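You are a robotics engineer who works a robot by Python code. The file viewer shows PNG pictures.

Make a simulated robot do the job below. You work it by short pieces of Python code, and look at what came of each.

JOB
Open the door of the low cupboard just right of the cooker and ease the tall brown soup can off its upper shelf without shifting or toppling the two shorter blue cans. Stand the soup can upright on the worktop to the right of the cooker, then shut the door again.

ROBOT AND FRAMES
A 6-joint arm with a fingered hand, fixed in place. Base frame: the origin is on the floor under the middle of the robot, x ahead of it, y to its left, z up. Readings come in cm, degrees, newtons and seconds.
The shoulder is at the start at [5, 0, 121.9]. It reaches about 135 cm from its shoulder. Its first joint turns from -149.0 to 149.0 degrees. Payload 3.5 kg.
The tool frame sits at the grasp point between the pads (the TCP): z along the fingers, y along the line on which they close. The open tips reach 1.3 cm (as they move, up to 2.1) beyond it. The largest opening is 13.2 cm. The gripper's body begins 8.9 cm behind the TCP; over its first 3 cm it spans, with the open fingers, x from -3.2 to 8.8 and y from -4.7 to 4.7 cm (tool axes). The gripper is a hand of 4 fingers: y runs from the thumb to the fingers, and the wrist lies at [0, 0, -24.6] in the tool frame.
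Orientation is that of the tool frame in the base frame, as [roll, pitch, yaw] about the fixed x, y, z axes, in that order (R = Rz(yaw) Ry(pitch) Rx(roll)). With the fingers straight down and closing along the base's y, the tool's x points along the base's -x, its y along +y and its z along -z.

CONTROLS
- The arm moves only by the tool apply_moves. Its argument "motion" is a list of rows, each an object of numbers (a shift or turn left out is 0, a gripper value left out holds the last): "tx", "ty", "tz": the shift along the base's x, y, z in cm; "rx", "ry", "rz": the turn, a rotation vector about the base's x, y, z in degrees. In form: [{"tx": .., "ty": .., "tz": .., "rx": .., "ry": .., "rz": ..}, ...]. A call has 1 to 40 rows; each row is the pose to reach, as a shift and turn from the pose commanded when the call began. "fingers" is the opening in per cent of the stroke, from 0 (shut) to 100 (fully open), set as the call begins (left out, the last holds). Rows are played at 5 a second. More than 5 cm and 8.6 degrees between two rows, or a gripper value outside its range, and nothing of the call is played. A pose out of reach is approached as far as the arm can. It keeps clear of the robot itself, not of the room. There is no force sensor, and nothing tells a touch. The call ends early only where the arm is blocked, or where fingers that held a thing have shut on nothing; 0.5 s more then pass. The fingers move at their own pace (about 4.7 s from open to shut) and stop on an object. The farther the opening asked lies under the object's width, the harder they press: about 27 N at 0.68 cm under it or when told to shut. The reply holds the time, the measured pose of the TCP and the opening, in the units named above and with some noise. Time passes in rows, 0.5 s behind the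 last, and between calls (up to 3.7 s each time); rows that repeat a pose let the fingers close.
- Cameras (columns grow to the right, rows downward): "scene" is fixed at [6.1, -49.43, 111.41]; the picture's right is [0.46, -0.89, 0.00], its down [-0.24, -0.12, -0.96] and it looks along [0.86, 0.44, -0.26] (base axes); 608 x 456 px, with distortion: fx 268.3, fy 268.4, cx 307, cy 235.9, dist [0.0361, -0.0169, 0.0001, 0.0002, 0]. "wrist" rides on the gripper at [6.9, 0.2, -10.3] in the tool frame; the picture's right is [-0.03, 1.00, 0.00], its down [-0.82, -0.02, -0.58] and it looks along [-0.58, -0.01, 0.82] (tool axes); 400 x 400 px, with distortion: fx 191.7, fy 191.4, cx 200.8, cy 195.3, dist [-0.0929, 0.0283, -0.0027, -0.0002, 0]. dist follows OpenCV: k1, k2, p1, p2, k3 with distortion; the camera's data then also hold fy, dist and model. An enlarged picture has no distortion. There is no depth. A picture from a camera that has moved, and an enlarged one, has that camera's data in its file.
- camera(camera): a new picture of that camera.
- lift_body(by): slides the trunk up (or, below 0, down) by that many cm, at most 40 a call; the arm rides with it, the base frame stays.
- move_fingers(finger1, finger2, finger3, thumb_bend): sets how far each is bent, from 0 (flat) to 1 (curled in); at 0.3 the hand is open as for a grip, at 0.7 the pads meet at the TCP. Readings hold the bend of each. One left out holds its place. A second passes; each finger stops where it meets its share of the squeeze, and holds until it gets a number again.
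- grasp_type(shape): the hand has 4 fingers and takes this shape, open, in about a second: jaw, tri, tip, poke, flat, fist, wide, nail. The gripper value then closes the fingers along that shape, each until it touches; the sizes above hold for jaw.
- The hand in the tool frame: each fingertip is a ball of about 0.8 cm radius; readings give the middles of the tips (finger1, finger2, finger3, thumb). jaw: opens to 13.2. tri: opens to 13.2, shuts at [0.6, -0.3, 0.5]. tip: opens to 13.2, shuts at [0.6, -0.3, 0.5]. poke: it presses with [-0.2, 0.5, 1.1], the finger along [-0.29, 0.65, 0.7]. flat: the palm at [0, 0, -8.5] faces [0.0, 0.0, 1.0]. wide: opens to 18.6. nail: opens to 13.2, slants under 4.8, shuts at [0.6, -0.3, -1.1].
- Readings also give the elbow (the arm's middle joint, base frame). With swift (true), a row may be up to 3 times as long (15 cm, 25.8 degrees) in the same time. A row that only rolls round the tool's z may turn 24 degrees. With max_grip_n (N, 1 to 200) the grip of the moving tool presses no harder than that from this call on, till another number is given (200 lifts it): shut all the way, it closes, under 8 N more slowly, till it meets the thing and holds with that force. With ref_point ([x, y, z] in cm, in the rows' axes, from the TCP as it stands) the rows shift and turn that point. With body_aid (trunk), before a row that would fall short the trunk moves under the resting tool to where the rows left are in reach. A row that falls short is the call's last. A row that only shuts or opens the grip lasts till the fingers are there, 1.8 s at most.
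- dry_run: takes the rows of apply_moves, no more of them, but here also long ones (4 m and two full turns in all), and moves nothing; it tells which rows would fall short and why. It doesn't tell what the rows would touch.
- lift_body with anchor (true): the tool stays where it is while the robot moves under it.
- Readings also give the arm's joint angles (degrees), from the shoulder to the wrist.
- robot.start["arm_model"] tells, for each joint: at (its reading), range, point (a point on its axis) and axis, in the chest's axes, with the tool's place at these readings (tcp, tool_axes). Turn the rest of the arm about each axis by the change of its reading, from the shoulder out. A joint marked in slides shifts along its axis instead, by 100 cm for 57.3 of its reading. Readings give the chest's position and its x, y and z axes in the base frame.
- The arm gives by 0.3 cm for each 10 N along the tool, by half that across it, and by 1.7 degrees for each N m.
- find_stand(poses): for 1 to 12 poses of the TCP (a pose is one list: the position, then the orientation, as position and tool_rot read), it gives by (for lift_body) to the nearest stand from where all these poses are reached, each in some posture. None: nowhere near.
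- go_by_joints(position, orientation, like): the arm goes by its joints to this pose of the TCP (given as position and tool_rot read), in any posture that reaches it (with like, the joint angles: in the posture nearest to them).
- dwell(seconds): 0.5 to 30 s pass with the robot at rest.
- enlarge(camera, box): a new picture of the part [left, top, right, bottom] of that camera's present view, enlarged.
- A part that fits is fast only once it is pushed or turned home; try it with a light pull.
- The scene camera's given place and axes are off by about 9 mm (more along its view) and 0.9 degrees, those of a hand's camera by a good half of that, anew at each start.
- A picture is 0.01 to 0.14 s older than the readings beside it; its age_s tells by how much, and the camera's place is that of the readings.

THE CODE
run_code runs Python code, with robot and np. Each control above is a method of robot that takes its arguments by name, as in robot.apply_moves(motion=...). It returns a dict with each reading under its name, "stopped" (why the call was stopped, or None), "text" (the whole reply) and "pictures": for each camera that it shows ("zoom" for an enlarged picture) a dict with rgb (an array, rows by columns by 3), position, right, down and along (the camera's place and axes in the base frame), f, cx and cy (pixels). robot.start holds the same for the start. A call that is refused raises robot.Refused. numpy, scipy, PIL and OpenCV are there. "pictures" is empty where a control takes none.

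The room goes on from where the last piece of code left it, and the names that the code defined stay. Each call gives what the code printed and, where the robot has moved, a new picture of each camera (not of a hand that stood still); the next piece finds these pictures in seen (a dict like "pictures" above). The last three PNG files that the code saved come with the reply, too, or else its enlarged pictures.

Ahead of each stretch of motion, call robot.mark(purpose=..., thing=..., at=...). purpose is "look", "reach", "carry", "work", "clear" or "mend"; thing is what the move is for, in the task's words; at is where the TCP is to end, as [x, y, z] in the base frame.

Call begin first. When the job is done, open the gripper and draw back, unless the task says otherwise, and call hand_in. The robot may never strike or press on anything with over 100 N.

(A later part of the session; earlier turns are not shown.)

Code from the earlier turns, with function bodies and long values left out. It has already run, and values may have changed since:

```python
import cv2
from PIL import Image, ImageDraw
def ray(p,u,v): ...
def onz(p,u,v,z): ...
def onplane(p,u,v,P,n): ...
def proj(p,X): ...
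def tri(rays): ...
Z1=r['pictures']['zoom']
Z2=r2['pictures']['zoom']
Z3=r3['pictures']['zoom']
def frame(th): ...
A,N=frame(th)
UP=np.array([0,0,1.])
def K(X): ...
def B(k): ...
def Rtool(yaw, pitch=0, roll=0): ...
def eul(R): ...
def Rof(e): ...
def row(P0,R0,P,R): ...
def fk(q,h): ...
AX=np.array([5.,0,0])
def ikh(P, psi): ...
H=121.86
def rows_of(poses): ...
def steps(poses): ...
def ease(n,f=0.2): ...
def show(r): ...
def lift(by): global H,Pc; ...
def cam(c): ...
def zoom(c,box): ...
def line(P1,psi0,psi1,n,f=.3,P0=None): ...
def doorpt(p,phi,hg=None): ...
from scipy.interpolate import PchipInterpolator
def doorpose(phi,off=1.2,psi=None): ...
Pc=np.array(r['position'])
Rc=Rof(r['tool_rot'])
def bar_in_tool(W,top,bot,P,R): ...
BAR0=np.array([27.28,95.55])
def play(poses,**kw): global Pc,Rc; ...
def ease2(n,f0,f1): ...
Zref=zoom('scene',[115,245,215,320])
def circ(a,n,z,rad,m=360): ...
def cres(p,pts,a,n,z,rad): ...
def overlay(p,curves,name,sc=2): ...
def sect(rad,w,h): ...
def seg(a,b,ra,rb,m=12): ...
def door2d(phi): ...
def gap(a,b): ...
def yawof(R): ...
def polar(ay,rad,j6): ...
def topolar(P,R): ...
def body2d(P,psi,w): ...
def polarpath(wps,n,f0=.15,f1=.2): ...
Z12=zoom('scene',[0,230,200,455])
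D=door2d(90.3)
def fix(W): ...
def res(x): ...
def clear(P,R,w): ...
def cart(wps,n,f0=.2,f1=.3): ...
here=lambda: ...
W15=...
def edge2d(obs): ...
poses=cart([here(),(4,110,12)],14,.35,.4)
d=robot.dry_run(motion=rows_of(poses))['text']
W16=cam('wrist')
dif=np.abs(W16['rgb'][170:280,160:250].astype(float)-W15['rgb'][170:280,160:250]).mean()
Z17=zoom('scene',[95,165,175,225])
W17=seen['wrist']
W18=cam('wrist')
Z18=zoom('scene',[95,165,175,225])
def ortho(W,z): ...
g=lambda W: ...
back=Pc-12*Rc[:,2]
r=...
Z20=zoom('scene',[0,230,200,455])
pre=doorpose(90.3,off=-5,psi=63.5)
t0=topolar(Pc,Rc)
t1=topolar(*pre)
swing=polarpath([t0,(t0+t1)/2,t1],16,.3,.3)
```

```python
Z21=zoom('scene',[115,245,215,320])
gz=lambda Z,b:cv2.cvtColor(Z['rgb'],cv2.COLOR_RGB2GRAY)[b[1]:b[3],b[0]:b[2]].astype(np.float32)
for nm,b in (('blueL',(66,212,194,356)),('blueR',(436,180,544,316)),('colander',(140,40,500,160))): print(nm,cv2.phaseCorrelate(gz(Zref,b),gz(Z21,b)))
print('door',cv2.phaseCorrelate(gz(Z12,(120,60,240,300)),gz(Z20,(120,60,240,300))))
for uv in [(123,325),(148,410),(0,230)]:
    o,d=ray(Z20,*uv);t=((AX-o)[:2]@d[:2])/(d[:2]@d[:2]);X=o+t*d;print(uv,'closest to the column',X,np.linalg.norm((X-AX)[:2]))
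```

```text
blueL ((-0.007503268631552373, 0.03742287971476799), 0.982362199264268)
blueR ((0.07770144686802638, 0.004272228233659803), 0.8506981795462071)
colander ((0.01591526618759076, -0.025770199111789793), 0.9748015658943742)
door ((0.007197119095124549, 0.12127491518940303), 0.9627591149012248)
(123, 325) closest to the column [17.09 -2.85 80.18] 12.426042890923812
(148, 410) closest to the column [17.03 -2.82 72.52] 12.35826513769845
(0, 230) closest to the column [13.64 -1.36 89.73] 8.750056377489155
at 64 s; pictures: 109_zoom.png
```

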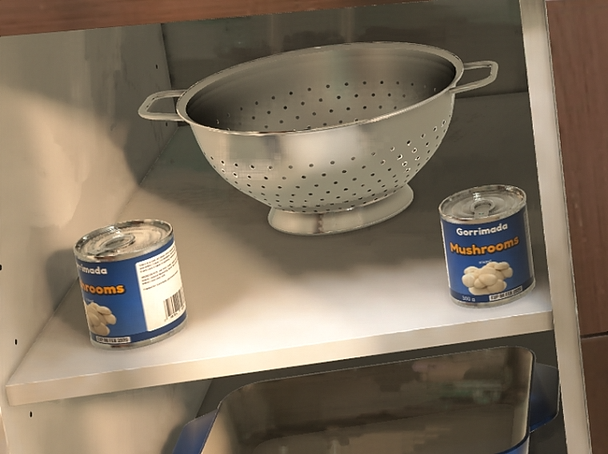

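```python
g90=doorpose(90.3,off=1.4,psi=68)[0].copy();g90[2]=62.3
robot.mark(purpose='reach',thing='handle of the cupboard door',at=[float(v) for v in g90])
r=play(swing,fingers=21)
if r['stopped'] is None:
    r=lift(62.3-H)
W19=fix(cam('wrist'))
b=doorpt(BAR0,90.3)
overlay(W19,[circ(b[0],b[1],70.4,.6),circ(b[0],b[1],53.6,.6),np.array([B([b[0],b[1],z]) for z in np.linspace(53.6,70.4,10)])],'o.png')
```

```text
stopped None | K [-20.07  57.54  98.38] yaw 63.3 pitch 0.3 roll 0.0 | cmd [-20.08  57.66  98.45] grip 2.64 q [-91.8, 0.0, 4.1, 4.3, 90.3, 110.1, 0.1] chest 98.66
  tips [[1.85, 2.16, 0.52], [-1.82, 2.22, 0.6], [-1.81, -2.14, 0.46], [1.79, -2.17, 0.62]] [0.62, 0.62, 0.62, 0.62]
stopped None | K [-20.15  57.59  62.18] yaw 63.5 pitch 0.2 roll 0.0 | cmd [-20.08  57.66  62.3 ] grip 2.64 q [-91.7, 0.0, 4.2, 4.3, 90.2, 110.1, 0.1] chest 62.37
  tips [[1.85, 2.16, 0.52], [-1.82, 2.22, 0.6], [-1.81, -2.14, 0.46], [1.79, -2.17, 0.62]] [0.62, 0.62, 0.62, 0.62]
at 72 s; pictures: scene, wrist, o.png
```

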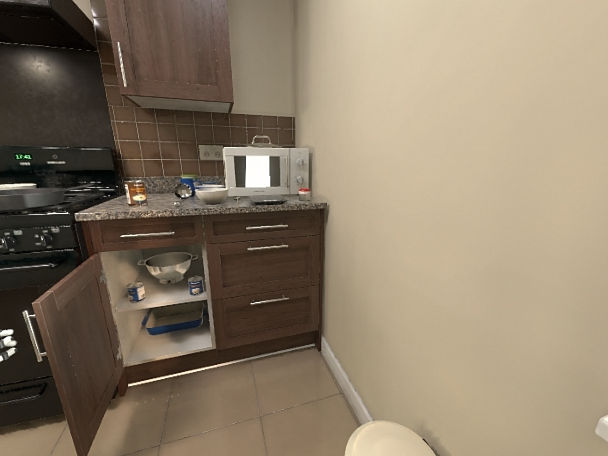

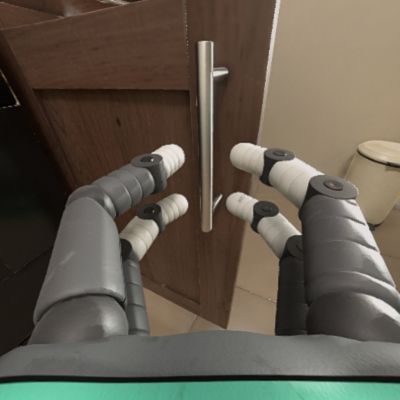

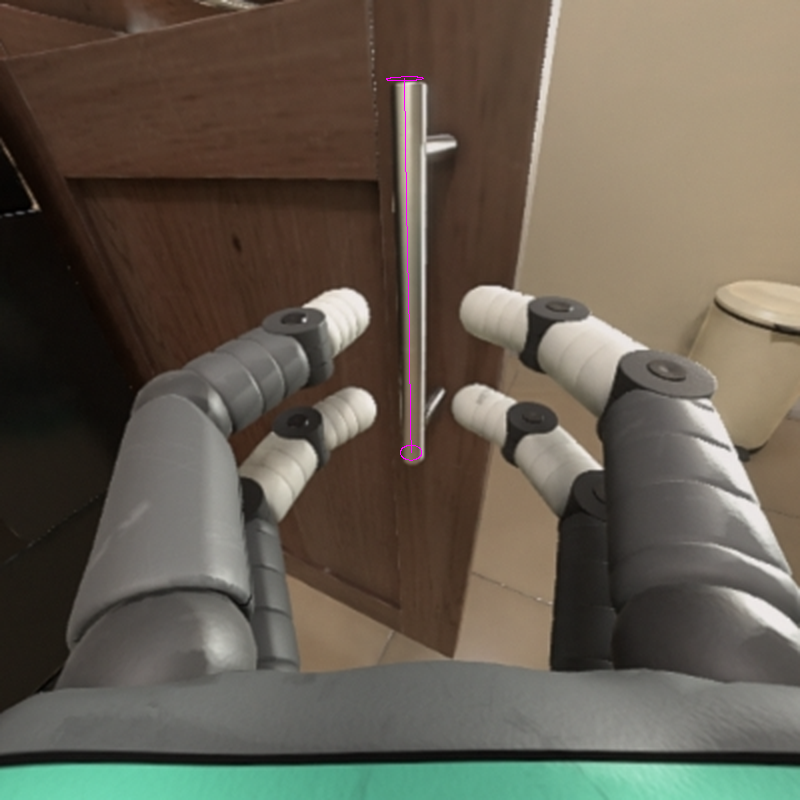

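```python
r=play([doorpose(90.3,off=-5+6.5*t,psi=63.5+5*t) for t in ease(6,.4)])
r=play([(Pc,Rc)],fingers=0)
psi_c=PchipInterpolator([0,20,40,50,60,72,90.3],[3,23,44,53.5,60,65,68.5])
off_c=PchipInterpolator([0,50,84,90.3],[2.15,2.15,1.9,1.5])
poses=[doorpose(ph,off=float(off_c(ph)),psi=float(psi_c(ph))) for ph in 90.3*(1-ease2(40,.15,.35))]
print(min(topolar(*p)[1] for p in poses),K(poses[-1][0]))
d=robot.dry_run(motion=rows_of(poses))['text'];print(steps(poses),d)
W20=cam('wrist');Image.fromarray(W20['rgb']).save('w.png')
if r['stopped'] is None and d.startswith('every'):
    robot.mark(purpose='work',thing='cupboard door (push shut)',at=[float(v) for v in poses[-1][0]])
    r=play(poses)
Z22=zoom('scene',[150,230,240,320]);Image.fromarray(np.hstack([Z3['rgb'],Z22['rgb']])).save('z.png')
```

```text
stopped None | K [-14.19  60.46  62.2 ] yaw 68.4 pitch 0.2 roll 0.0 | cmd [-14.21  60.44  62.3 ] grip 2.64 q [-85.3, 0.0, 4.2, 4.3, 90.3, 108.7, 0.1] chest 62.39
  tips [[1.85, 2.16, 0.52], [-1.82, 2.22, 0.6], [-1.81, -2.14, 0.46], [1.79, -2.17, 0.62]] [0.62, 0.62, 0.62, 0.62]
stopped None | K [-14.21  60.46  62.2 ] yaw 68.3 pitch 0.2 roll 0.0 | cmd [-14.21  60.44  62.3 ] grip 0.0 q [-85.3, 0.0, 4.2, 4.3, 90.3, 108.6, 0.1] chest 62.39
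  tips [[1.83, 0.65, 0.52], [-1.75, 0.46, 0.54], [-1.82, -0.6, 0.41], [1.88, -0.44, 0.57]] [0.7, 0.71, 0.7, 0.7]
51.058652721355124 [27.39 97.7  62.3 ]
(np.float64(2.0986009269182917), np.float64(3.225124286378493)) every row is in reach
fingertips at the last pose, as now bent (base frame): [[89.3, 49.4, 64.1], [89.2, 49.7, 60.5], [88.2, 50.6, 60.5], [88.4, 50.4, 64.1]]
stopped None | K [27.36 97.67 62.3 ] yaw 3.0 pitch 0.3 roll 0.0 | cmd [27.39 97.7  62.3 ] grip 0.0 q [-27.1, 0.0, 7.1, 7.2, 89.1, -14.9, 0.8] chest 62.36
  tips [[1.92, 0.33, 0.43], [-1.8, 0.5, 0.51], [-1.74, -0.4, 0.26], [1.77, -0.64, 0.41]] [0.72, 0.71, 0.72, 0.71]
at 84 s; pictures: scene, wrist, w.png, z.png
```

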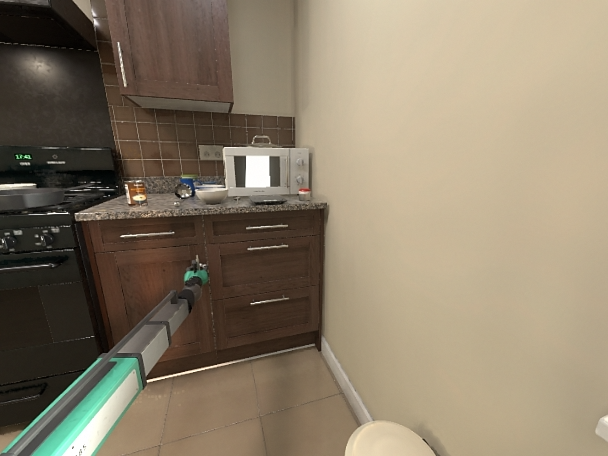

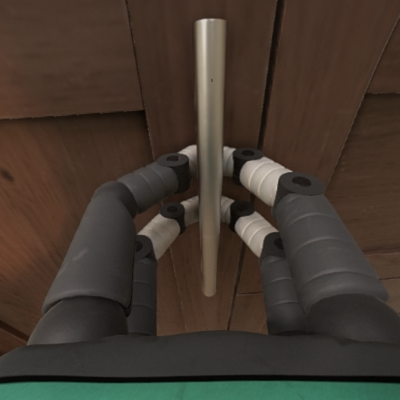

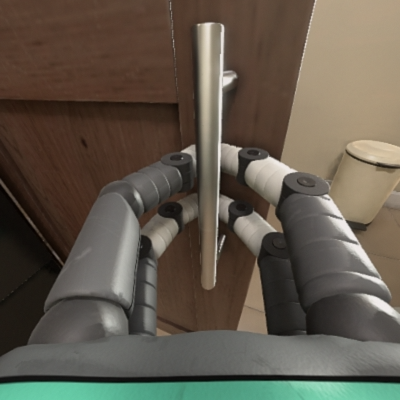

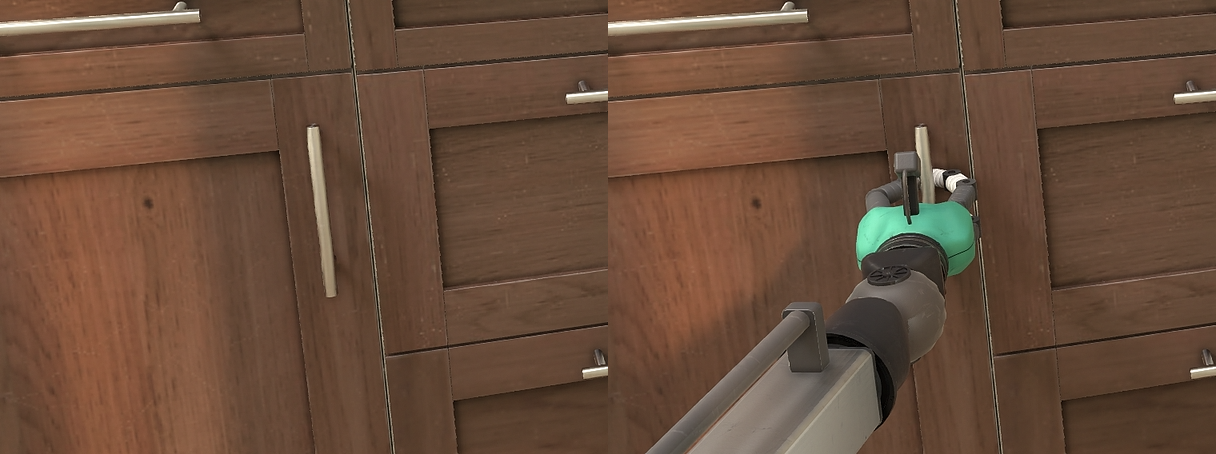

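```python
sh=cv2.phaseCorrelate(gz(Z3,(290,95,345,148)),gz(Z22,(290,95,345,148)));print('handle',sh)
if abs(sh[0][1])<0.8:
    back=Pc-20*Rc[:,2]
    robot.mark(purpose='clear',thing='handle of the cupboard door',at=[float(v) for v in back])
    r=play([(Pc,Rc)],fingers=32)
    if r['grip_width']>3:
        r=play(line(back,3,3,10,.4),fingers=70)
Z23=zoom('scene',[150,230,240,320]);print('handle',cv2.phaseCorrelate(gz(Z3,(270,95,360,320)),gz(Z23,(270,95,360,320))))
Z24=zoom('scene',[60,130,340,410]);Z25=zoom('scene',[60,140,220,260])
Image.fromarray(np.vstack([np.hstack([Z1['rgb'],Z24['rgb']]),np.hstack([Z2['rgb'],Z25['rgb']])])).save('z.png')
```

```text
handle ((-0.024919798908157986, 0.045367282529166886), 0.9846986885424014)
stopped None | K [27.36 97.67 62.3 ] yaw 3.0 pitch 0.2 roll 0.0 | cmd [27.39 97.7  62.3 ] grip 4.45 q [-27.1, 0.0, 7.1, 7.2, 89.1, -14.9, 0.8] chest 62.36
  tips [[1.81, 2.97, 0.59], [-1.76, 3.11, 0.61], [-1.77, -3.14, 0.48], [1.74, -3.01, 0.5]] [0.56, 0.56, 0.56, 0.56]
stopped None | K [26.21 77.7  62.32] yaw 2.9 pitch 0.1 roll 0.0 | cmd [26.35 77.72 62.3 ] grip 8.96 q [-21.7, 0.0, 1.6, 1.8, 89.7, -20.3, 0.2] chest 62.36
  tips [[1.82, 5.47, 0.47], [-1.79, 5.46, 0.64], [-1.8, -5.3, 0.47], [1.82, -5.41, 0.53]] [0.42, 0.42, 0.42, 0.43]
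handle ((-0.2897671834363038, 0.5593380885928241), 0.24646079710972163)
at 88 s; pictures: scene, wrist, z.png
```

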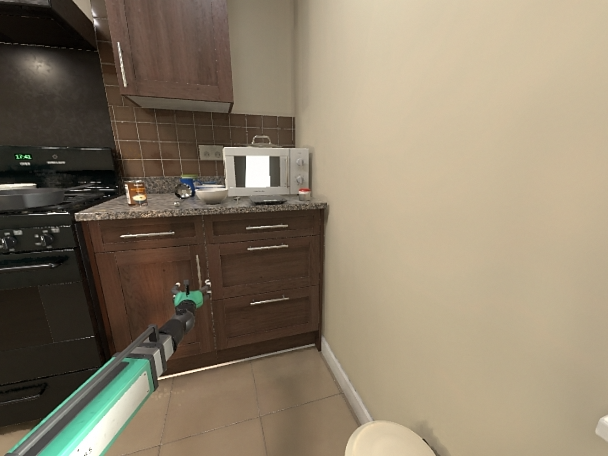

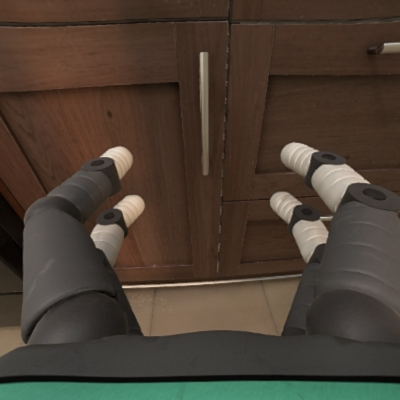

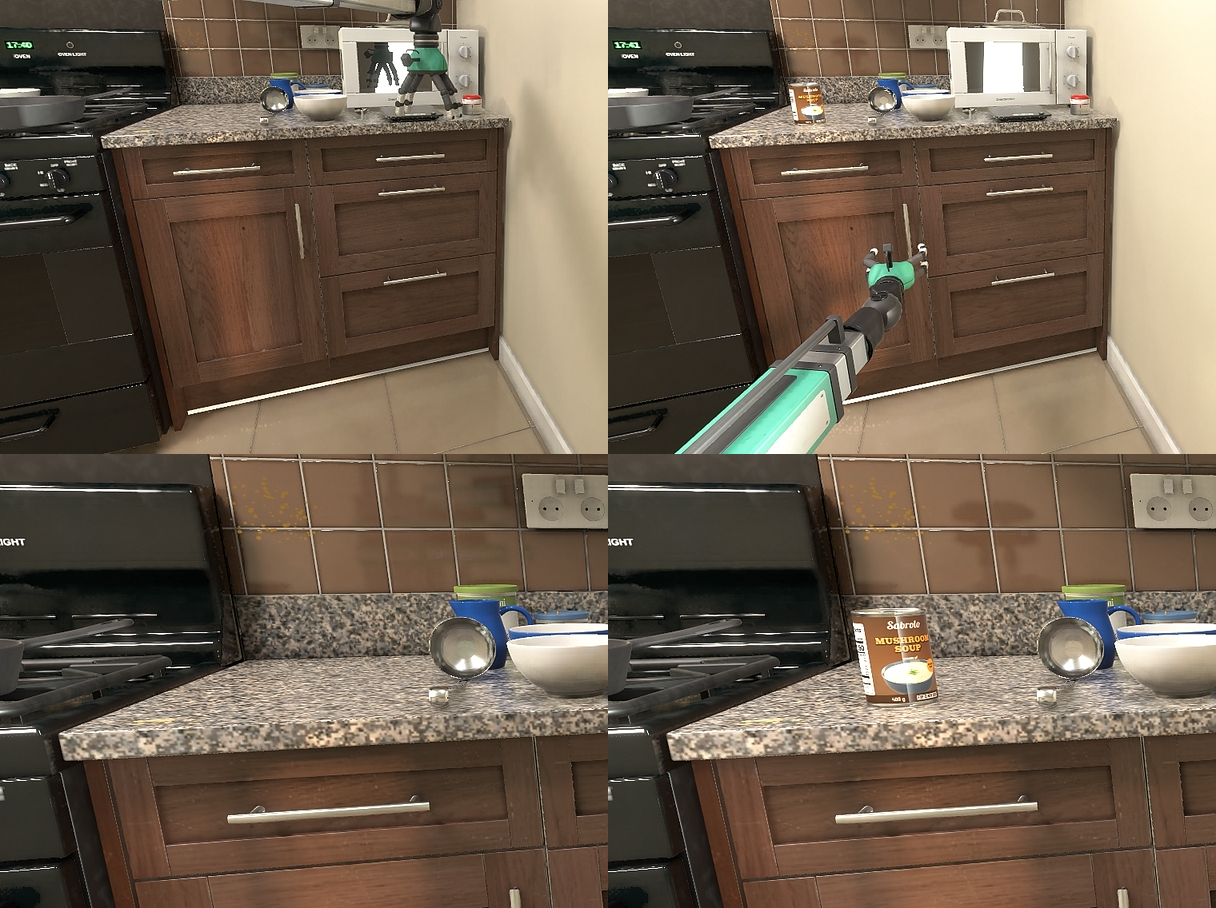

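```python
print(cv2.phaseCorrelate(gz(Z3,(240,90,345,200)),gz(Z23,(240,90,345,200))))
Image.fromarray(np.hstack([Z3['rgb'],Z23['rgb']])).save('z.png')
```

```text
((-0.03953505708835792, 0.04362964110032408), 0.9926626240765607)
at 88 s; pictures: z.png
```

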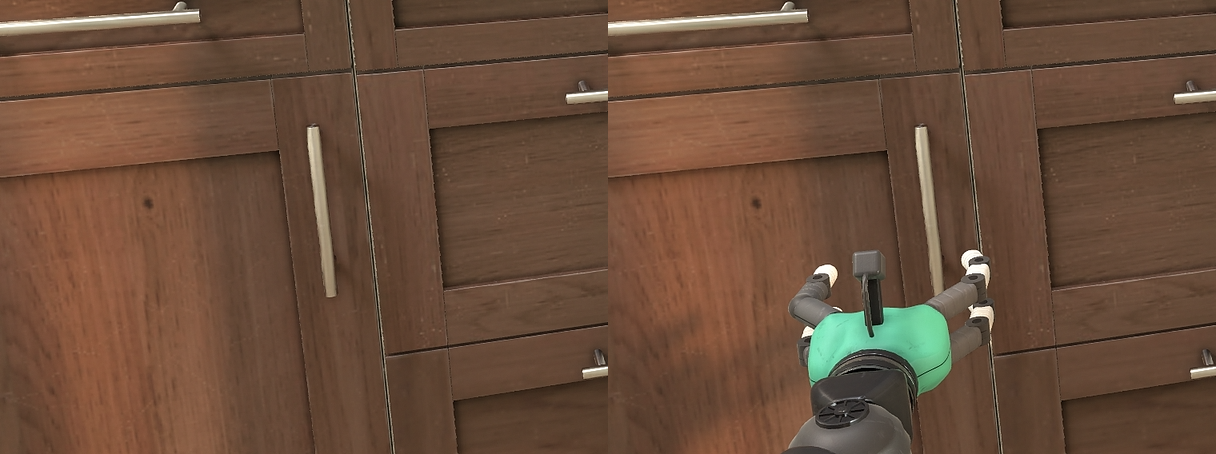

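Request:
hand_in()

```text
Handed in.
```

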